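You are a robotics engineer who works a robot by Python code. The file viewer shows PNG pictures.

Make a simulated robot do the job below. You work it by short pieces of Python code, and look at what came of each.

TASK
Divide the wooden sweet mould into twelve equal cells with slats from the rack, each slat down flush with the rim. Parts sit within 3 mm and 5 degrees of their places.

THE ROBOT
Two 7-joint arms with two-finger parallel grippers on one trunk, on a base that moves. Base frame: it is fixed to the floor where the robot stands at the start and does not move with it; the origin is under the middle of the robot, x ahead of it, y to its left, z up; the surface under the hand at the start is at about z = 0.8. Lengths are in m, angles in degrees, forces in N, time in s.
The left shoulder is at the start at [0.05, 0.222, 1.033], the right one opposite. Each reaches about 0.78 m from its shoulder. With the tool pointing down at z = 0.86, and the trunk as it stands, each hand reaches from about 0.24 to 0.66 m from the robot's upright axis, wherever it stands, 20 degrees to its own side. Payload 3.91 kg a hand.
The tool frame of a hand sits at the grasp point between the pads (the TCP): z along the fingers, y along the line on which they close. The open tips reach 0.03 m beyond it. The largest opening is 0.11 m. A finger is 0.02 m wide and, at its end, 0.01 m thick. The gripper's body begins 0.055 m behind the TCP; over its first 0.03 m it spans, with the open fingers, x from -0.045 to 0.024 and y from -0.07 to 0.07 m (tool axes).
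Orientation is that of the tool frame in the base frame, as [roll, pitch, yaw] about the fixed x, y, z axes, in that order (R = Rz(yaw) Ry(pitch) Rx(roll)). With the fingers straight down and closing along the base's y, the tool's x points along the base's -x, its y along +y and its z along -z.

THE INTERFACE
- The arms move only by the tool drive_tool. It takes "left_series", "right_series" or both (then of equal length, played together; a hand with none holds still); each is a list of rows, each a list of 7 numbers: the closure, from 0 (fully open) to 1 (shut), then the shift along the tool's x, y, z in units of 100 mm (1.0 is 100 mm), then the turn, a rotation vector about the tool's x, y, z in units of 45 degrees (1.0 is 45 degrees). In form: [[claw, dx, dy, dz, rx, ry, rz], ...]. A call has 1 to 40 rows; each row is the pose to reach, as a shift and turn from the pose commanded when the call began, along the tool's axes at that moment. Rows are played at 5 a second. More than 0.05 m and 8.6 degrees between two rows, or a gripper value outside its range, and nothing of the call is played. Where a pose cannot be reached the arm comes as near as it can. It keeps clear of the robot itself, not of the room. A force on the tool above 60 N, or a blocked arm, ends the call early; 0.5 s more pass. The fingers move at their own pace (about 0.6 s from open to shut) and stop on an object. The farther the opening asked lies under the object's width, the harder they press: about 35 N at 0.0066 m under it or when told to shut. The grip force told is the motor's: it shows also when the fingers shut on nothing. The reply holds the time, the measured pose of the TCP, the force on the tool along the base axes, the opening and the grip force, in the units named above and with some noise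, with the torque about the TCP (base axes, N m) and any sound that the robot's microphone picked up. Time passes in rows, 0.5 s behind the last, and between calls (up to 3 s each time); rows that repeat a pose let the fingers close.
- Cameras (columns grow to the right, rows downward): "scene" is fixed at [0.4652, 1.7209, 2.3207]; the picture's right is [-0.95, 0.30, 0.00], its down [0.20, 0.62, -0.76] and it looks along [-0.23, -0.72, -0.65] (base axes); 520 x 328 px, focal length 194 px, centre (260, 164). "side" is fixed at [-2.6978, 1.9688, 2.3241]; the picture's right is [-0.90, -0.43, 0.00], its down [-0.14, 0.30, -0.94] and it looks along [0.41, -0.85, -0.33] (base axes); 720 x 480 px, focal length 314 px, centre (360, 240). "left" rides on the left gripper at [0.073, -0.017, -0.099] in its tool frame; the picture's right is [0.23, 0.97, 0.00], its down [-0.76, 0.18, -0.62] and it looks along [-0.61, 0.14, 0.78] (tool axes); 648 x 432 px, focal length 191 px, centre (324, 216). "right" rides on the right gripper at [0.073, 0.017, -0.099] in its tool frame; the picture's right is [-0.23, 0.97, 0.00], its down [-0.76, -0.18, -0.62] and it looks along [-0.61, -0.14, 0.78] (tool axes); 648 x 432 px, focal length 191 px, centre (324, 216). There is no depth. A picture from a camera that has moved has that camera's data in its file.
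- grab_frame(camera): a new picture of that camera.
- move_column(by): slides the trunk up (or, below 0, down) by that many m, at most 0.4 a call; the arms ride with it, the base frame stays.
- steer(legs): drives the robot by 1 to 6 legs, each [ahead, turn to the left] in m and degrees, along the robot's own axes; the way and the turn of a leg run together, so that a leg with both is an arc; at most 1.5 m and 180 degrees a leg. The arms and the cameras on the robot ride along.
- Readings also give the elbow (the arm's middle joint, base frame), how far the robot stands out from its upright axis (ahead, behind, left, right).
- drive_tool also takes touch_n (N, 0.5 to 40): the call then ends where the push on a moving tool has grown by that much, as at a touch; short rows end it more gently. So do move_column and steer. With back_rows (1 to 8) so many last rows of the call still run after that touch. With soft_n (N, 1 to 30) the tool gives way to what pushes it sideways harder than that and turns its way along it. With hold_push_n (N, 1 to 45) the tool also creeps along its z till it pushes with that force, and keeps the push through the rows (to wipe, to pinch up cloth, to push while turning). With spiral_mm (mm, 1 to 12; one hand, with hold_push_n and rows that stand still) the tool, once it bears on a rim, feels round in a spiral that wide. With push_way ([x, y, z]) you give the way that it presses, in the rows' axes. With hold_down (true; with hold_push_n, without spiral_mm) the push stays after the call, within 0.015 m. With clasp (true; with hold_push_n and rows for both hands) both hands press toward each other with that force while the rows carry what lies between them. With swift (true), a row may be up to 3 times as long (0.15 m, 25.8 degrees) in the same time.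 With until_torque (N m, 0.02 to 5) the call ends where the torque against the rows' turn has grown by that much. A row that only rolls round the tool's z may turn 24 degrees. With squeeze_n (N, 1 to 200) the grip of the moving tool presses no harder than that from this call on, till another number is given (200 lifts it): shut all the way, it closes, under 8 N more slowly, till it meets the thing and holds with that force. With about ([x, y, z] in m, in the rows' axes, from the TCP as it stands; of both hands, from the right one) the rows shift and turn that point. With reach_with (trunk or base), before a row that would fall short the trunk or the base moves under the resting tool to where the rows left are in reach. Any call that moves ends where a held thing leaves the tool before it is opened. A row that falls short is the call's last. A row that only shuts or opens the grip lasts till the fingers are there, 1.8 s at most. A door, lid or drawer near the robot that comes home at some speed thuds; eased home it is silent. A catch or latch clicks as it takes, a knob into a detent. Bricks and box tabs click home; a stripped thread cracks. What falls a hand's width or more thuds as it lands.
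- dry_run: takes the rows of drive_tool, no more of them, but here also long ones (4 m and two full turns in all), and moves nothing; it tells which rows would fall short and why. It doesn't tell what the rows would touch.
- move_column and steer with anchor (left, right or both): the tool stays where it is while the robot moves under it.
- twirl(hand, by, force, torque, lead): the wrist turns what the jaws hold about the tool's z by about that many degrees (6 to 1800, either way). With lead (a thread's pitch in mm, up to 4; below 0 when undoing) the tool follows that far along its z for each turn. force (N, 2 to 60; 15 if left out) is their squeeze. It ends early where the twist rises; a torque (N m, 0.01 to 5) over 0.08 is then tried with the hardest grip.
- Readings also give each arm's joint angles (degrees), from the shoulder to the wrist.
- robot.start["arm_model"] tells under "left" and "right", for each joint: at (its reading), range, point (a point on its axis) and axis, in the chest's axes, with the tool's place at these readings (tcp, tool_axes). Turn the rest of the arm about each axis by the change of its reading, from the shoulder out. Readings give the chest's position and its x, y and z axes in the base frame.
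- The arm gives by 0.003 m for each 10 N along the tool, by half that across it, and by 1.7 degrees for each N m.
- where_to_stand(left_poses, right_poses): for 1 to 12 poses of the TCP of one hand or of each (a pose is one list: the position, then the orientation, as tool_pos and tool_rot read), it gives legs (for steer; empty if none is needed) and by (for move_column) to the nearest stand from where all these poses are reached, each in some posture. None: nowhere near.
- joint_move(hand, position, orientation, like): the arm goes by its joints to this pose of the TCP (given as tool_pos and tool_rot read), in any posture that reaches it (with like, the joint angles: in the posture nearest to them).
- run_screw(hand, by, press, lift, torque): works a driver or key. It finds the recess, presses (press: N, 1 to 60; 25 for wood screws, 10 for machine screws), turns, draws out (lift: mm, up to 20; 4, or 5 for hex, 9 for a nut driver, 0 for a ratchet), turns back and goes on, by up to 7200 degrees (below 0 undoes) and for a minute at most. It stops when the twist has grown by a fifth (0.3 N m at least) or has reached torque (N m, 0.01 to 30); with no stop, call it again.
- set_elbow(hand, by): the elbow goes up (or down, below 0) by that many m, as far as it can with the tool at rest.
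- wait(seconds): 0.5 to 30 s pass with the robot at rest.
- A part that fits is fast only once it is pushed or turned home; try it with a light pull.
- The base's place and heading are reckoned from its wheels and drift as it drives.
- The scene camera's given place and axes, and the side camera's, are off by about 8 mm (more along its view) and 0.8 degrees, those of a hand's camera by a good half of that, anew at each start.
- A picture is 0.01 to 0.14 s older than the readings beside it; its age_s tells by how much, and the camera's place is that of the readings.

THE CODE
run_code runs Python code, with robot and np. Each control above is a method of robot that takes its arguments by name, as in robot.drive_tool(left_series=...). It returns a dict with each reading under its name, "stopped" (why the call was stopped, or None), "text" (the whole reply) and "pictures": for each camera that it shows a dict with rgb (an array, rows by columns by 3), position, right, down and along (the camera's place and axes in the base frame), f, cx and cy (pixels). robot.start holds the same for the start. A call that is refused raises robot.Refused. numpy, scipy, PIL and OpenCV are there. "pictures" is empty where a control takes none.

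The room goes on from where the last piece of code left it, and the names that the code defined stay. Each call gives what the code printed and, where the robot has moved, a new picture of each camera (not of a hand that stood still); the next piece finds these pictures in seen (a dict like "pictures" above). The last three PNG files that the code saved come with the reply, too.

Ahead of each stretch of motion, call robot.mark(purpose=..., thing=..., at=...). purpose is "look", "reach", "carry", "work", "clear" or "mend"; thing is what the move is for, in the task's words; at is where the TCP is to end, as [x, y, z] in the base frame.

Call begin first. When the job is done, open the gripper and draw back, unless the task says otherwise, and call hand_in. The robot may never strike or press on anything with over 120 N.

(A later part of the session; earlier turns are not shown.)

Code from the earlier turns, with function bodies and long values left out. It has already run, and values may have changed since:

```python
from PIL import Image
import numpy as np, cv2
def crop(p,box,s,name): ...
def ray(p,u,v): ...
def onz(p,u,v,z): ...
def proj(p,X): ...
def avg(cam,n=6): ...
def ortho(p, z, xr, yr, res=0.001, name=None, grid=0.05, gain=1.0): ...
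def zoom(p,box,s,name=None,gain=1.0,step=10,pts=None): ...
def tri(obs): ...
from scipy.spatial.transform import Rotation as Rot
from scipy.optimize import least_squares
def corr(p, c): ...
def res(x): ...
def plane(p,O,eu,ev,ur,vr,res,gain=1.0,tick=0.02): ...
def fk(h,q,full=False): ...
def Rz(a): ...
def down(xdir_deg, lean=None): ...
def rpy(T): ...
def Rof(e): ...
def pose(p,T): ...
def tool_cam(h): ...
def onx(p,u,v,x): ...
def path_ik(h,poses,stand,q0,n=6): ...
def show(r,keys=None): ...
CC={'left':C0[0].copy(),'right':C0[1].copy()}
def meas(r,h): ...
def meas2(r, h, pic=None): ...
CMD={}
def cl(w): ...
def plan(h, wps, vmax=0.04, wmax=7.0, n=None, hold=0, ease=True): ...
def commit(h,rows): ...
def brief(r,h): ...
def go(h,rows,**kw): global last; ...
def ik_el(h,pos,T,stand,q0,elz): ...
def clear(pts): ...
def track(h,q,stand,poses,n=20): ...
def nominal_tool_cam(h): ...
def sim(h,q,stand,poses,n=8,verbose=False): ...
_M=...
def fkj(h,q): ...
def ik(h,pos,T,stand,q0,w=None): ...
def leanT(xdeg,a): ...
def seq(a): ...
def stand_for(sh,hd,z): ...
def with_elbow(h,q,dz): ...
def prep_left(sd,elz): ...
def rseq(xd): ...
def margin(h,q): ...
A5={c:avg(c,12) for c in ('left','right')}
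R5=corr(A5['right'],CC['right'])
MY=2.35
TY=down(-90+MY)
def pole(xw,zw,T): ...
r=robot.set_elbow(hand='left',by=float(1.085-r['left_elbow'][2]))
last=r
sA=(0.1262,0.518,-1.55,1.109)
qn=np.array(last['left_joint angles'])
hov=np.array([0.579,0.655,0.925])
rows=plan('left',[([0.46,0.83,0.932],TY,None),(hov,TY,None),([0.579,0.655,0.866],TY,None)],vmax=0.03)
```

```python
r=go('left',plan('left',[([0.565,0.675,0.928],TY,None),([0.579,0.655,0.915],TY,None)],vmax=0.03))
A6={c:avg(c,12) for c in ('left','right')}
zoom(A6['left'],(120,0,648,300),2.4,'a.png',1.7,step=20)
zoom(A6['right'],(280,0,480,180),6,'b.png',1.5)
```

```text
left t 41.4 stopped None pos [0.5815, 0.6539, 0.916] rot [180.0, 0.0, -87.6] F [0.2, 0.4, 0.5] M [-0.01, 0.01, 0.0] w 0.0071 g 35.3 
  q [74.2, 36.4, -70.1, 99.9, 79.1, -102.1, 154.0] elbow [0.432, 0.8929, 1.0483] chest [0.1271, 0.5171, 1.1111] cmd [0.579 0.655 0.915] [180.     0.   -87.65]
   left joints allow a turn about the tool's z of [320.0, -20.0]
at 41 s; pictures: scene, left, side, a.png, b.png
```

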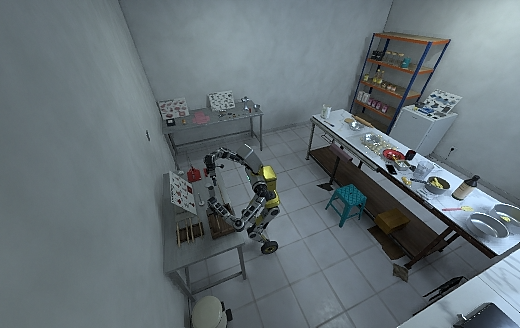

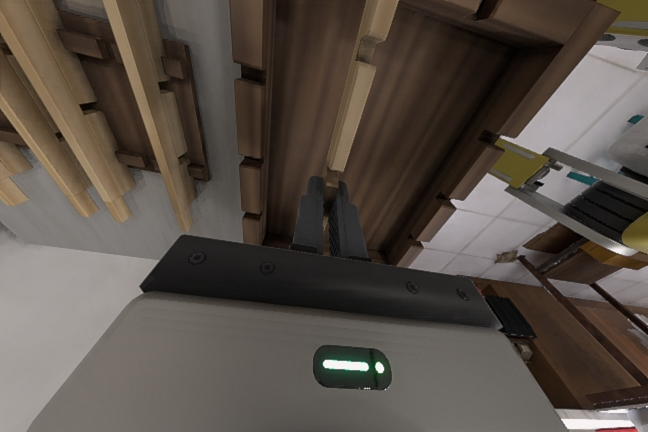

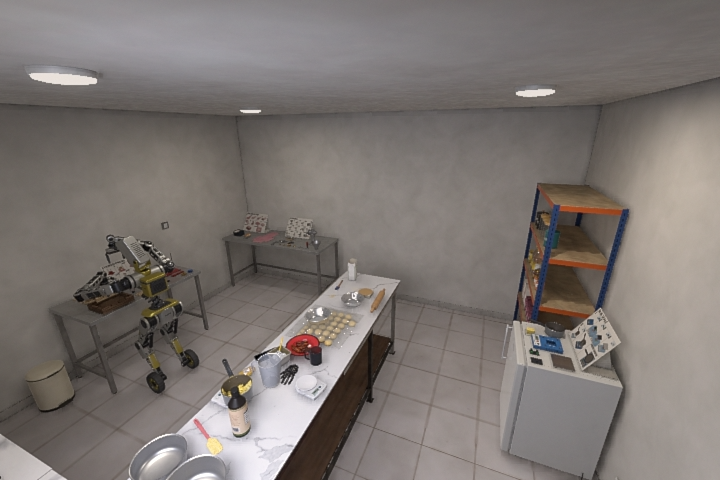

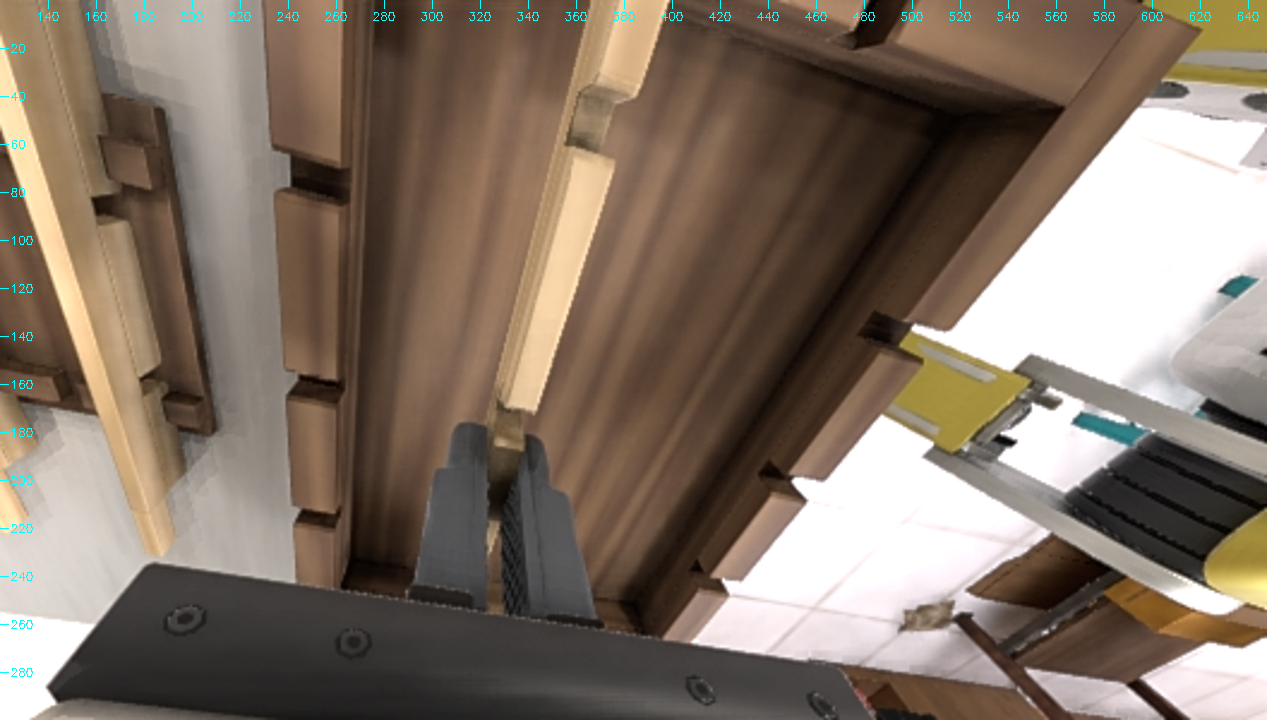

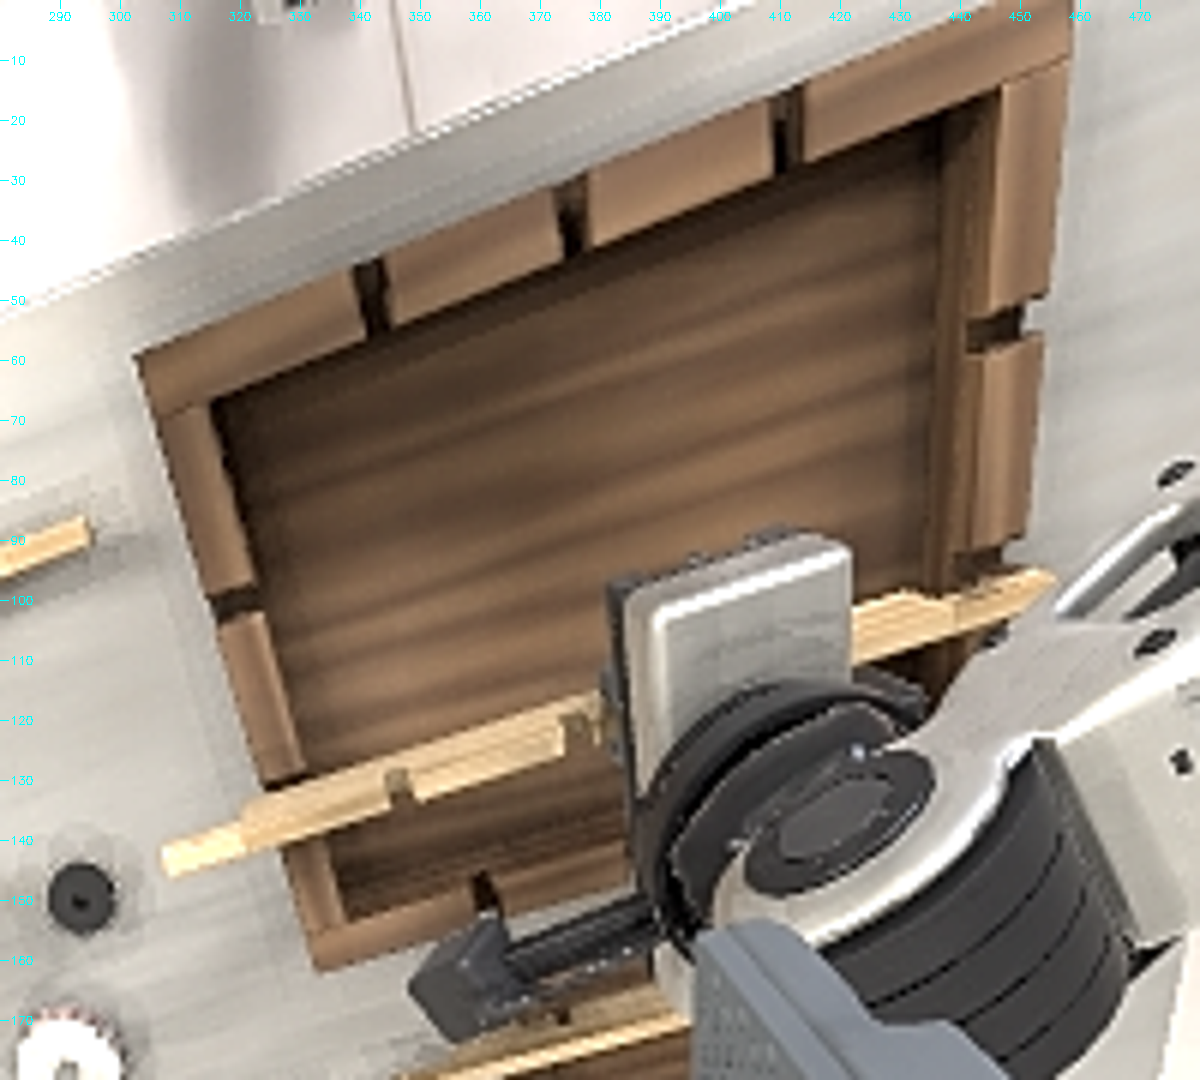

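```python
from scipy.ndimage import map_coordinates, gaussian_filter
def gray(p):
    g=p['rgb'].astype(float); return np.sqrt(g@[0.45,0.4,0.15])*16
def pose_apply(ps,X):  # ps = x,y,z,yaw,roll,pitch (deg)
    return X@Rot.from_euler('xyz',[ps[4],ps[5],ps[3]],degrees=True).as_matrix().T+ps[:3]
def mould_segs(d):
    a,b,ai,bi,w,sv,su=d; S_={}
    us=[-su,0,su]; vs=[-sv,sv]; m=0.004
    for sg,nm in ((1,'F'),(-1,'N')):      # long rims: F far (+x), N near
        cuts=[-ai]+[u+s*w/2 for u in us for s in (-1,1)]+[ai]
        for i in range(4):
            u0,u1=cuts[2*i]+m,cuts[2*i+1]-m
            S_[f'{nm}o{i}']=([sg*b,u0,0],[sg*b,u1,0]); S_[f'{nm}i{i}']=([sg*bi,u0,0],[sg*bi,u1,0])
        for i,u in enumerate(us):
            for s,t in ((-1,'-'),(1,'+')): S_[f'{nm}s{i}{t}']=([sg*(bi+0.003),u+s*w/2,0],[sg*(b-0.003),u+s*w/2,0])
    for sg,nm in ((1,'L'),(-1,'R')):      # short rims: L (+y), R (-y)
        cuts=[-bi]+[v+s*w/2 for v in vs for s in (-1,1)]+[bi]
        for i in range(3):
            v0,v1=cuts[2*i]+m,cuts[2*i+1]-m
            S_[f'{nm}o{i}']=([v0,sg*a,0],[v1,sg*a,0]); S_[f'{nm}i{i}']=([v0,sg*ai,0],[v1,sg*ai,0])
        for i,v in enumerate(vs):
            for s,t in ((-1,'-'),(1,'+')): S_[f'{nm}s{i}{t}']=([v+s*w/2,sg*(ai+0.003),0],[v+s*w/2,sg*(a-0.003),0])
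    return {k:np.array(v,float) for k,v in S_.items()}
MD=np.array([0.1388,0.1078,0.1208,0.0898,0.0095,0.033,0.062])
def find_edges(cam,segs,rng=2.5,mask=None,ming=2.0):
    g=gray(cam); out={}
    for k,(A,B_) in segs.items():
        a,b=proj(cam,A),proj(cam,B_); Ln=np.linalg.norm(b-a)
        if Ln<2 or (np.array([A,B_])-cam['position']).dot(cam['along']).min()<0.02: continue
        t=(b-a)/Ln; n=np.array([-t[1],t[0]]); ns=max(1,int(Ln//10)); offs=np.arange(-rng-1,rng+1.01,0.1); pts=[]
        for j in range(ns):
            ss=np.linspace(j/ns,(j+1)/ns,12); C=a+ss[:,None]*(b-a); c=C.mean(0)
            if C[:,0].min()<3 or C[:,0].max()>645 or C[:,1].min()<2 or C[:,1].max()>429: continue
            if mask is not None and mask[C[:,1].astype(int),C[:,0].astype(int)].any(): continue
            Q=C[:,None,:]+offs[None,:,None]*n
            pr=map_coordinates(g,[Q[...,1]-0.5,Q[...,0]-0.5],order=3,mode='nearest').mean(0)
            gr=np.abs(pr[10:]-pr[:-10]); o=offs[5:-5]; ok=np.abs(o)<=rng
            i=np.argmax(gr*ok*np.exp(-0.5*(o/(rng*1.2))**2))
            if gr[i]>ming and abs(o[i])<rng-0.05: pts.append((c+o[i]*n,gr[i]))
        if pts: out[k]=pts
    return out
def edge_res(cam,segs,E):
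    r={}
    for k,pts in E.items():
        a,b=proj(cam,segs[k][0]),proj(cam,segs[k][1]); t=(b-a)/np.linalg.norm(b-a); n=np.array([-t[1],t[0]])
        r[k]=np.array([(p-a)@n for p,_ in pts])
    return r
def draw(cam,segs,box,s,name,gain=1.6,E=None):
    im=zoom(cam,box,s,None,gain,step=20); o=np.array(box[:2])
    for k,(A,B_) in segs.items():
        if (np.array([A,B_])-cam['position']).dot(cam['along']).min()<0.02: continue
        a,b=(proj(cam,A)-o)*s-0.5,(proj(cam,B_)-o)*s-0.5
        if max(np.abs(a).max(),np.abs(b).max())<1e4: cv2.line(im,tuple((a*16).astype(int)),tuple((b*16).astype(int)),(0,255,0),1,cv2.LINE_AA,4)
    if E:
        for pts in E.values():
            for p,_ in pts: cv2.circle(im,tuple(((p-o)*s).astype(int)),2,(255,0,0),-1)
    Image.fromarray(im).save(name)
def msegs(ps,d=None,keep=None):
    return {k:pose_apply(ps,v) for k,v in mould_segs(MD if d is None else d).items() if keep is None or keep(k)}
# dimensions from the right camera's free view
x=np.r_[0.5457,0.6532,0.856,2.35,0,0,MD]
for it in range(4):
    E=find_edges(R5,msegs(x[:6],x[6:]),rng=1.5)
    f=lambda v: np.r_[np.concatenate(list(edge_res(R5,msegs(v[:6],v[6:]),E).values()))/0.3,(v[2]-0.856)/1e-4,v[4:6]/0.5]
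    x=least_squares(f,x,loss='soft_l1',x_scale=np.r_[[1e-3]*3,1,1,1,[1e-3]*7]).x
print(x.round(5),np.std(f(x))*0.3); MP5=x[:6].copy(); MD5=x[6:].copy()
draw(R5,msegs(x[:6],x[6:]),(295,0,470,170),6,'a.png',E=E)
L6=corr(A6['left'],CC['left'])
draw(L6,msegs(MP5,MD5),(200,0,648,280),3,'b.png')
```

```text
[ 0.5449  0.654   0.856   2.532  -0.1085 -0.0552  0.1393  0.1088  0.1208  0.0907  0.0095  0.0333  0.0623] 0.19723803066910672
at 41 s; pictures: a.png, b.png
```

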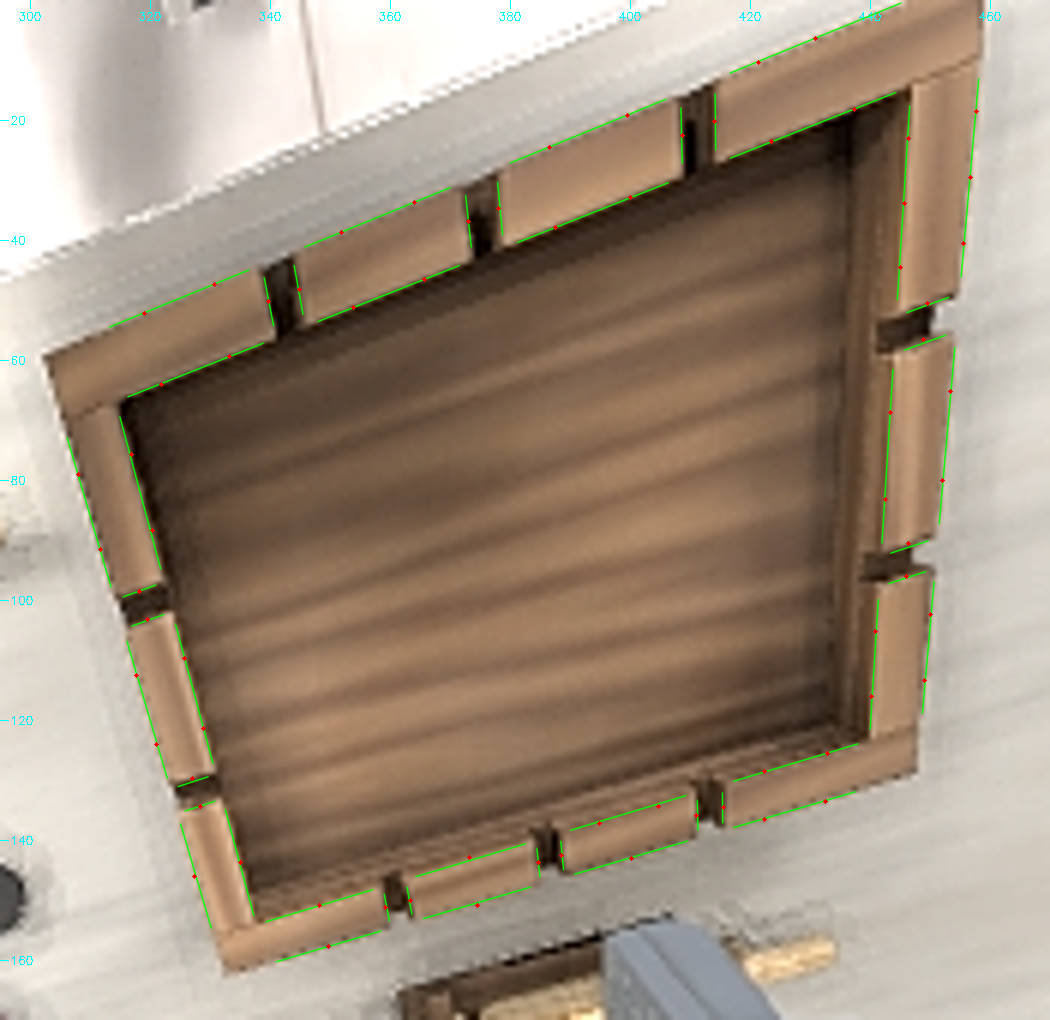

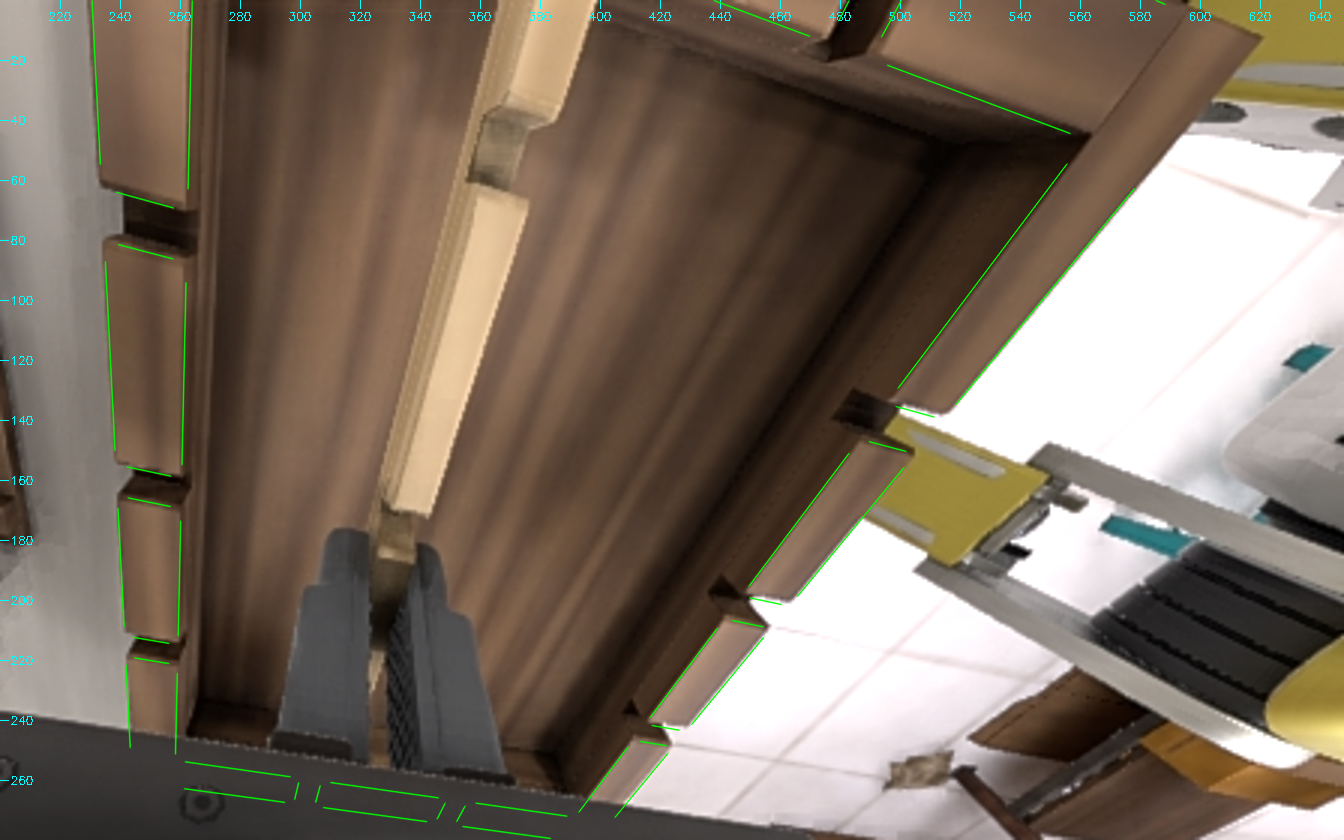

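```python
MD=MD5.copy()
def grip_mask(h,wide=False):
    m=np.zeros((432,648),np.uint8)
    poly=np.array([(136,292),(180,231),(285,244),(296,190),(304,172),(350,177),(362,200),(374,255),(478,272),(506,328),(648,432),(0,432)])
    if h=='right': poly=np.array([(648-x,y) for x,y in poly])
    cv2.fillPoly(m,[poly.astype(np.int32)],1); return m
def to_frame(cam,ps):
    Rm=Rot.from_euler('xyz',[ps[4],ps[5],ps[3]],degrees=True).as_matrix(); q=dict(cam)
    q['position']=Rm.T@(cam['position']-ps[:3])
    for k in ('right','down','along'): q[k]=Rm.T@cam[k]
    return q
def fit_mould(cam,ps0,mask=None,keep=None,rngs=(3,2,1.5,1.2),dims=False,tilt=0.4):
    x=np.r_[ps0,MD]
    for rg in rngs:
        E=find_edges(cam,msegs(x[:6],x[6:],keep),rng=rg,mask=mask)
        f=lambda v: np.r_[np.concatenate(list(edge_res(cam,msegs(v[:6],v[6:]),E).values()))/0.3,v[4:6]/tilt,(v[6:]-MD)/(3e-4 if dims else 1e-6)]
        s=least_squares(f,x,loss='cauchy',x_scale=np.r_[[1e-3]*3,1,1,1,[1e-3]*7]); x=s.x
    print('mould',x[:6].round(4),x[6:].round(4) if dims else '','n',len(s.fun)-9,'med',np.median(np.abs(s.fun[:-9])).round(2)*0.3)
    return x[:6],x[6:],E
mL=grip_mask('left'); cv2.fillPoly(mL,[np.array([(360,0),(402,0),(346,180),(320,180)],np.int32)],1)
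pL,dL,E=fit_mould(L6,MP5,mL); pL2,dL2,E=fit_mould(L6,pL,mL,dims=True,rngs=(1.5,1.2))
draw(L6,msegs(pL2,dL2),(200,0,648,280),3,'a.png',E=E)
R6=corr(A6['right'],CC['right'])
mR=np.zeros((432,648),np.uint8); cv2.fillPoly(mR,[np.array([(300,140),(378,112),(378,92),(420,85),(460,90),(480,70),(480,200),(345,200),(345,150),(305,150)],np.int32)],1)
pR,_,E=fit_mould(R6,MP5,mR,rngs=(1.5,1.2))
zoom(L6,(315,0,410,200),6,'b.png',1.5)
zoom(R6,(300,85,460,155),8,'c.png',1.1)
```

```text
mould [ 0.545   0.6535  0.8562  2.6604 -0.7252 -0.2573]  n 87 med 0.105
mould [ 0.5448  0.653   0.856   2.6671 -0.6929 -0.355 ] [0.1393 0.109  0.1204 0.091  0.0089 0.0333 0.0621] n 86 med 0.081
mould [0.5449 0.654  0.8554 2.5246 0.1456 0.0404]  n 43 med 0.078
at 41 s; pictures: a.png, b.png, c.png
```

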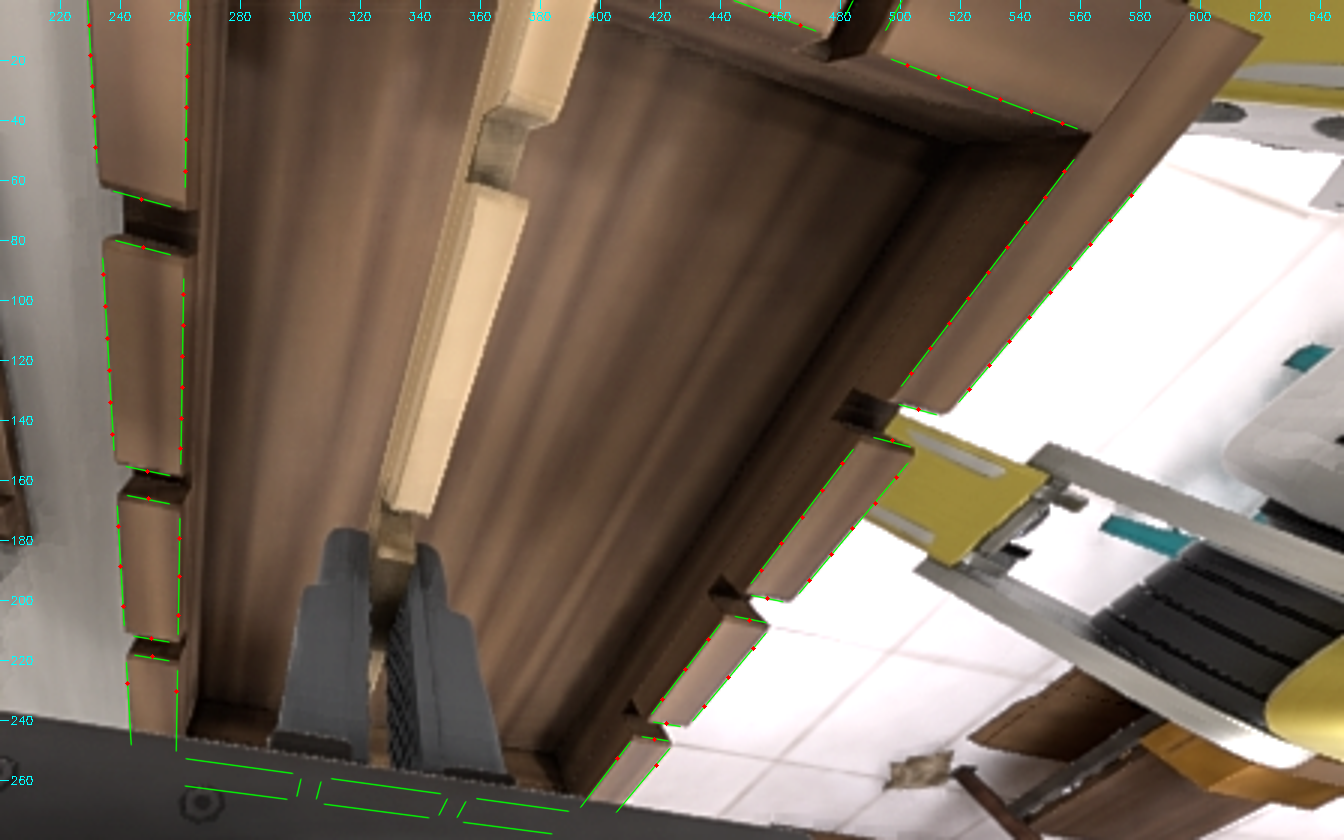

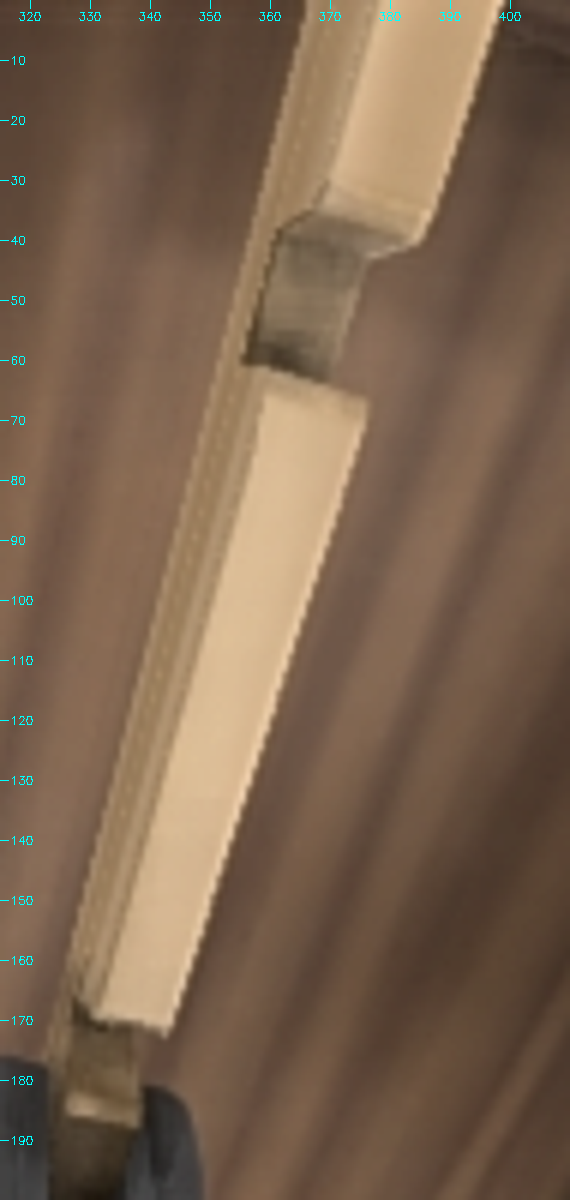

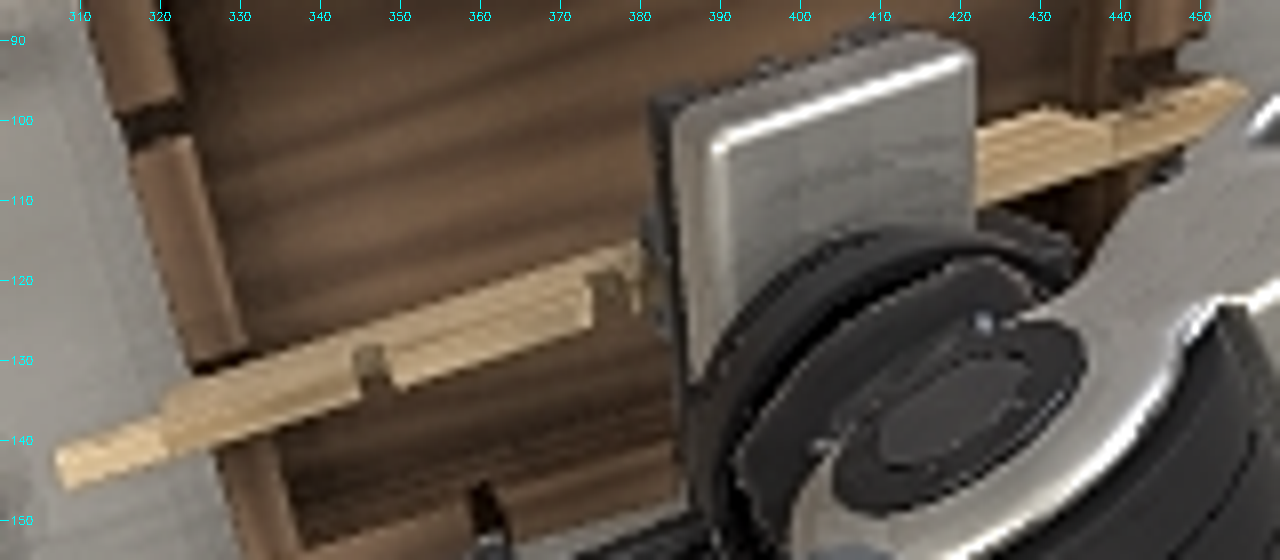

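```python
LD=np.array([0.008,0.032,0.012,0.1205,0.151,0.009,0.016])   # t,H,ear,half body,half length,notch w,notch depth
def long_segs(d,side):
    t,H,er,hb,hl,w,nd=d; su=MD[6]; S_={}; m=0.004
    cuts=[-hl]+[u+s*w/2 for u in (-su,0,su) for s in (-1,1)]+[hl]
    for i in range(4):
        u0,u1=cuts[2*i]+m,cuts[2*i+1]-m
        S_[f'top_far{i}']=([-side*t/2,u0,0],[-side*t/2,u1,0]); S_[f'top_near{i}']=([side*t/2,u0,0],[side*t/2,u1,0])
    for i,(u0,u1) in enumerate([(-hb+m,-su),(-su,0),(0,su),(su,hb-m)]): S_[f'bot{i}']=([side*t/2,u0,-H],[side*t/2,u1,-H])
    for s,nm in ((-1,'R'),(1,'L')):
        S_['end'+nm]=([-t/2+0.001,s*hl,0],[t/2-0.001,s*hl,0]); S_['earbot'+nm]=([side*t/2,s*(hb+m),-er],[side*t/2,s*(hl-m),-er])
        S_['step'+nm]=([side*t/2,s*hb,-er-0.003],[side*t/2,s*hb,-H+0.003])
    for i,u in enumerate((-su,0,su)):
        for s,c in ((-1,'-'),(1,'+')):
            S_[f'nb{i}{c}']=([-t/2+0.001,u+s*w/2,-nd],[t/2-0.001,u+s*w/2,-nd]); S_[f'nt{i}{c}']=([-t/2+0.001,u+s*w/2,-0.002],[t/2-0.001,u+s*w/2,-0.002])
    return {k:np.array(v,float) for k,v in S_.items()}
def fit_obj(views,segf,x0,prior,sig,rngs=(3,2,1.3,1.0)):
    # views: (cam in mould frame, side, keys, mask)
    x=x0.copy()
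    def sg(v,side,keys): return {k:pose_apply(v[:6],s) for k,s in segf(v[6:],side).items() if k in keys}
    for rg in rngs:
        Es=[find_edges(c,sg(x,sd_,ks),rng=rg,mask=mk) for c,sd_,ks,mk in views]
        f=lambda v: np.r_[np.concatenate([np.concatenate(list(edge_res(c,sg(v,sd_,ks),E).values())) for (c,sd_,ks,mk),E in zip(views,Es)])/0.3,(v-prior)/sig]
        s=least_squares(f,x,loss='cauchy',x_scale=np.r_[[1e-3]*3,1,1,1,[1e-3]*(len(x)-6)]); x=s.x
    sd=np.sqrt(np.diag(np.linalg.inv(s.jac.T@s.jac)))
    print('slat',x[:6].round(4),x[6:].round(4),'\n  sd',sd[:6].round(4))
    return x,[sg(x,sd_,ks) for c,sd_,ks,mk in views],Es
Lm,Rm_=to_frame(L6,pL2),to_frame(R6,pR)
print(Lm['position'],Rm_['position'])
print(tri([(Lm,337,171.3),(Rm_,373.7,124.7)]),tri([(Lm,368,65.3),(Rm_,349,132.5)]))
kL=['top_far0','top_far1','bot0','bot1','nb0-','nb0+','nt1-','nb1+']
kR=['top_far0','top_far1','top_far3','bot0','bot1','bot3','endR','earbotR','earbotL','stepR','stepL']
mR2=np.zeros((432,648),np.uint8); cv2.fillPoly(mR2,[np.array([(378,90),(424,85),(424,113),(442,112),(455,99),(470,90),(480,200),(378,200)],np.int32)],1)
x0=np.r_[0.0333,-0.019,0.048,0,0,0,LD]
sig=np.r_[0.01,0.01,0.01,2,2,0.5,3e-4,1e-3,1e-3,1e-3,1e-3,5e-4,1e-3]
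draw(Lm,{k:pose_apply(x0[:6],s) for k,s in long_segs(LD,1).items() if k in kL},(315,0,410,200),5,'a.png',1.5)
draw(Rm_,{k:pose_apply(x0[:6],s) for k,s in long_segs(LD,-1).items() if k in kR},(300,85,460,155),8,'b.png',1.1)
```

```text
[ 0.053  -0.0802  0.1573] [-0.0895 -0.0999  0.4749]
(array([ 0.0336, -0.0327,  0.0532]), [array([ 0.3, -0.3]), array([0.1, 0. ])]) (array([ 0.0336, -0.0837,  0.0522]), [array([ 0.4, -2.2]), array([ 0.3, -0.2])])
at 41 s; pictures: a.png, b.png
```

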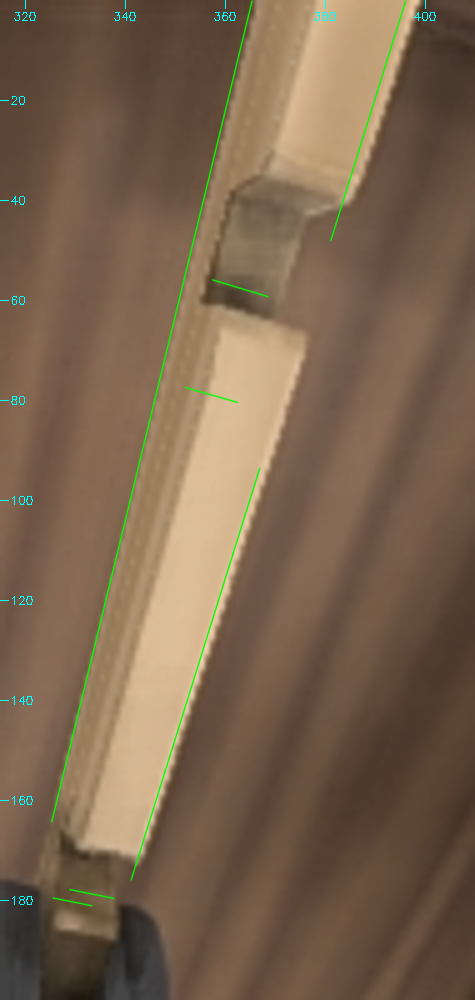

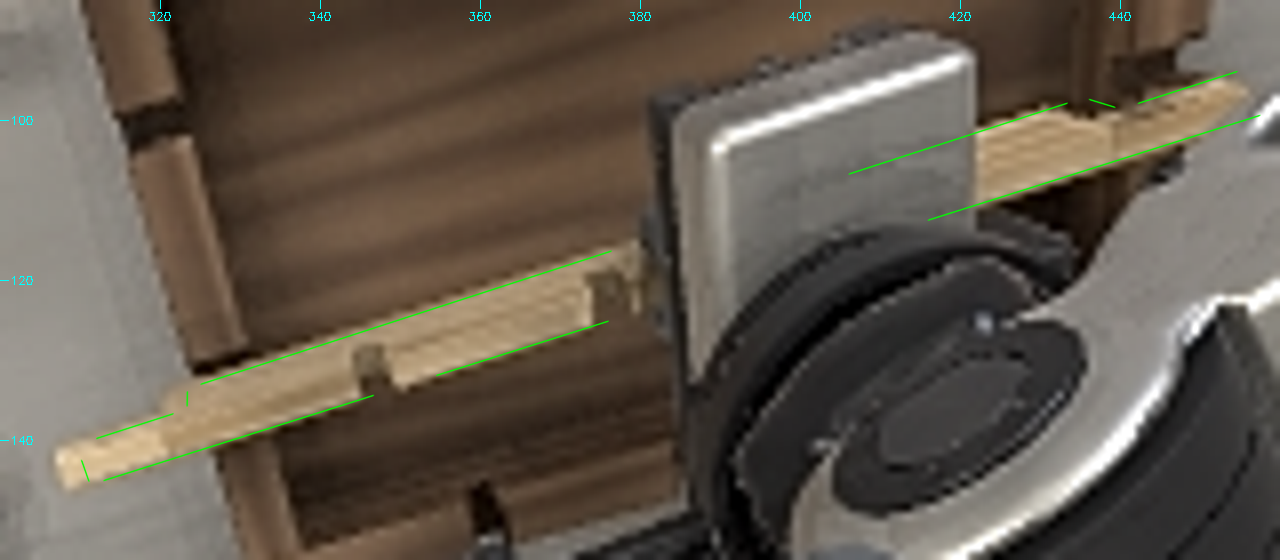

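```python
x0=np.r_[0.0333,-0.0272,0.052,0,0,0,LD]
xs,sgs,Es=fit_obj([(Lm,1,kL,None),(Rm_,-1,kR,mR2)],long_segs,x0,x0,sig,rngs=(2.5,1.8,1.3,1.0))
draw(Lm,sgs[0],(315,0,410,200),5,'a.png',1.5,Es[0]); draw(Rm_,sgs[1],(300,85,460,155),8,'b.png',1.1,Es[1])
for c,s,E in zip((Lm,Rm_),sgs,Es): print({k:v.round(1).tolist() for k,v in edge_res(c,s,E).items()})
```

```text
slat [ 0.0332 -0.0274  0.0479 -0.3274 -0.3126  0.404 ] [0.0088 0.0326 0.0119 0.1209 0.1497 0.0086 0.0156] 
  sd [0.0001 0.0001 0.0007 0.0772 0.3614 0.4265]
{'top_far0': [-0.0, -0.1], 'top_far1': [0.1, 0.0, 0.0, 0.1, 0.0, 0.0, 0.0, 0.0, -0.1], 'bot0': [-0.0, -0.0, -0.0, -0.0], 'bot1': [-0.0, -0.0, -0.0, -0.0, -0.0, -0.0, -0.0, -0.0, -0.0, 0.1, 0.1], 'nb0-': [-0.0], 'nb0+': [0.1], 'nb1+': [-0.1]}
{'top_far0': [-0.3, 0.1, 0.1], 'top_far1': [0.1, -0.0], 'top_far3': [0.2, -0.0], 'bot0': [-0.2, -0.1], 'bot1': [-0.1, -0.1], 'endR': [-0.1], 'earbotR': [-0.2], 'earbotL': [-0.1], 'stepL': [0.1]}
at 41 s; pictures: a.png, b.png
```

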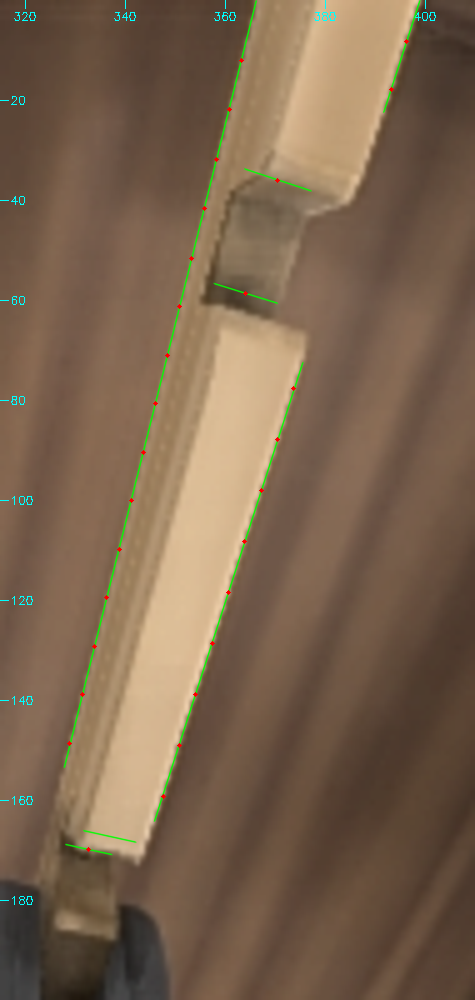

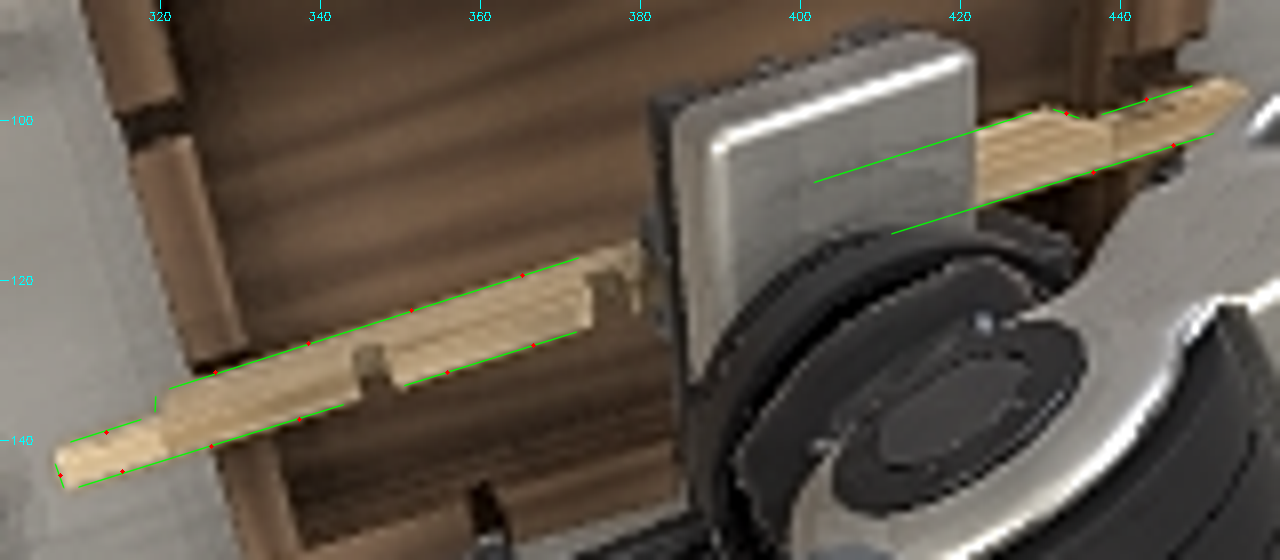

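```python
for zt in (0.048,0.050,0.052):
    print(zt,'n1 bottom -',onz(Lm,368.5,40.7,zt-0.016)[1].round(4),'n1 + wall',onz(Lm,364,62.2,zt-0.002)[1].round(4),onz(Lm,364,62.2,zt-0.016)[1].round(4),'n1 - chamfer',onz(Lm,376.5,38,zt-0.002)[1].round(4),onz(Lm,378.5,33,zt)[1].round(4),'n1 + chamfer top',onz(Lm,367.5,66.5,zt)[1].round(4),
      'n2 -',onz(Lm,337,171.3,zt)[1].round(4),'n2 + top',onz(Lm,332,186.7,zt)[1].round(4),onz(Lm,332.5,183.3,zt-0.002)[1].round(4))
    print('   R: n1',onz(Rm_,347,133,zt)[1].round(4),'n2',onz(Rm_,376.2,124,zt)[1].round(4),'end',onz(Rm_,307.8,144,zt)[1].round(4),'seamR',onz(Rm_,320.5,140,zt)[1].round(4),'seamL',onz(Rm_,439,104,zt)[1].round(4),'endL',onz(Rm_,455.8,96.5,zt)[1].round(4))
def prof(cam,v,z,ur,w=0.002):
    us=np.arange(ur[0],ur[1],0.0001); X=np.stack(np.broadcast_arrays(v+np.linspace(-w,w,9)[:,None],us[None,:],z),-1); uv=proj(cam,X)
    return us,map_coordinates(gray(cam),[uv[...,1]-0.5,uv[...,0]-0.5],order=3).mean(0)
a=plane(Lm,[0,0,0.050],[0,1,0],[1,0,0],(-0.11,-0.005),(0.022,0.042),0.0001,1.5,0.005)
b=plane(Rm_,[0.029,0,0],[0,1,0],[0,0,1],(-0.19,0.14),(0.0,0.075),0.000315,1.1,0.02)
Image.fromarray(a).save('a.png'); Image.fromarray(b).save('b.png')
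```

```text
0.048 n1 bottom - -0.0923 n1 + wall -0.0837 -0.0842 n1 - chamfer -0.0926 -0.0939 n1 + chamfer top -0.0826 n2 - -0.03 n2 + top -0.0187 -0.0202
   R: n1 -0.0885 n2 -0.0269 end -0.1761 seamR -0.1468 seamL 0.0946 endL 0.1243
0.05 n1 bottom - -0.0922 n1 + wall -0.0837 -0.0841 n1 - chamfer -0.0923 -0.0937 n1 + chamfer top -0.0826 n2 - -0.031 n2 + top -0.0198 -0.0212
   R: n1 -0.0886 n2 -0.0273 end -0.1758 seamR -0.1466 seamL 0.0937 endL 0.1233
0.052 n1 bottom - -0.092 n1 + wall -0.0836 -0.0841 n1 - chamfer -0.0921 -0.0934 n1 + chamfer top -0.0825 n2 - -0.0319 n2 + top -0.021 -0.0223
   R: n1 -0.0886 n2 -0.0276 end -0.1754 seamR -0.1463 seamL 0.0927 endL 0.1222
at 41 s; pictures: a.png, b.png
```

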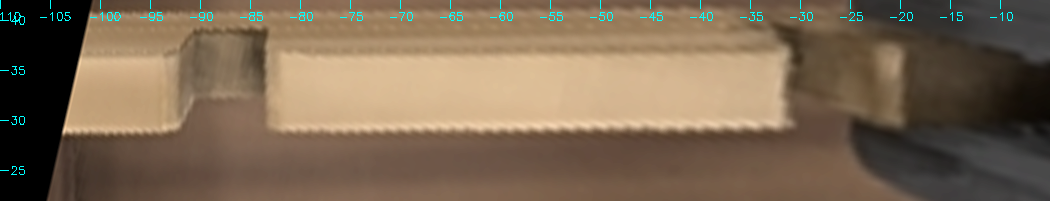

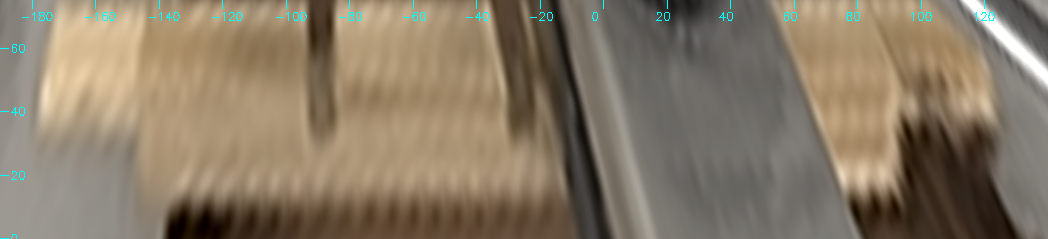

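```python
def nudge(h,dv,du,dz,dyaw,myaw,centre_tool_x=0.0,dtilt=None):
    p,T=CMD[h]; c=p+T@[centre_tool_x,0,0.02]; Rr=Rz(dyaw)
    if dtilt is not None: Rr=Rot.from_rotvec(np.radians(dtilt)).as_matrix()@Rr
    return c+Rr@(p-c)+Rz(myaw)@[dv,du,dz],Rr@T
p1,T1=nudge('left',0.0001,0.0263,-0.006,0.3,2.55,0.026)
p2=p1+[0,0,-0.009]
r=go('left',plan('left',[(p1,T1,None),(p2,T1,None)],vmax=0.012))
A7={c:avg(c,12) for c in ('left','right')}
L7,R7=corr(A7['left'],CC['left']),corr(A7['right'],CC['right'])
MD=np.array([0.1393,0.109,0.1206,0.0909,0.0091,0.0333,0.0622])
pL,_,E=fit_mould(L7,pL2,mL); draw(L7,msegs(pL),(200,0,648,280),3,'a.png',E=E)
zoom(R7,(300,75,470,165),7,'b.png',1.3)
```

```text
left t 42.6 stopped None pos [0.5799, 0.6822, 0.8991] rot [180.0, 0.0, -87.2] F [-0.1, 1.0, 0.2] M [0.05, -0.03, -0.01] w 0.0071 g 35.2 
  q [71.8, 41.0, -69.9, 101.5, 78.0, -100.2, 151.3] elbow [0.4143, 0.9125, 1.0443] chest [0.1271, 0.5172, 1.111] cmd [0.5778 0.6813 0.9   ] [180.     0.   -87.35]
   left joints allow a turn about the tool's z of [320.0, -20.0]
mould [ 0.5458  0.6549  0.8586  2.6017 -0.6238 -0.3268]  n 89 med 0.093
at 43 s; pictures: scene, left, side, a.png, b.png
```

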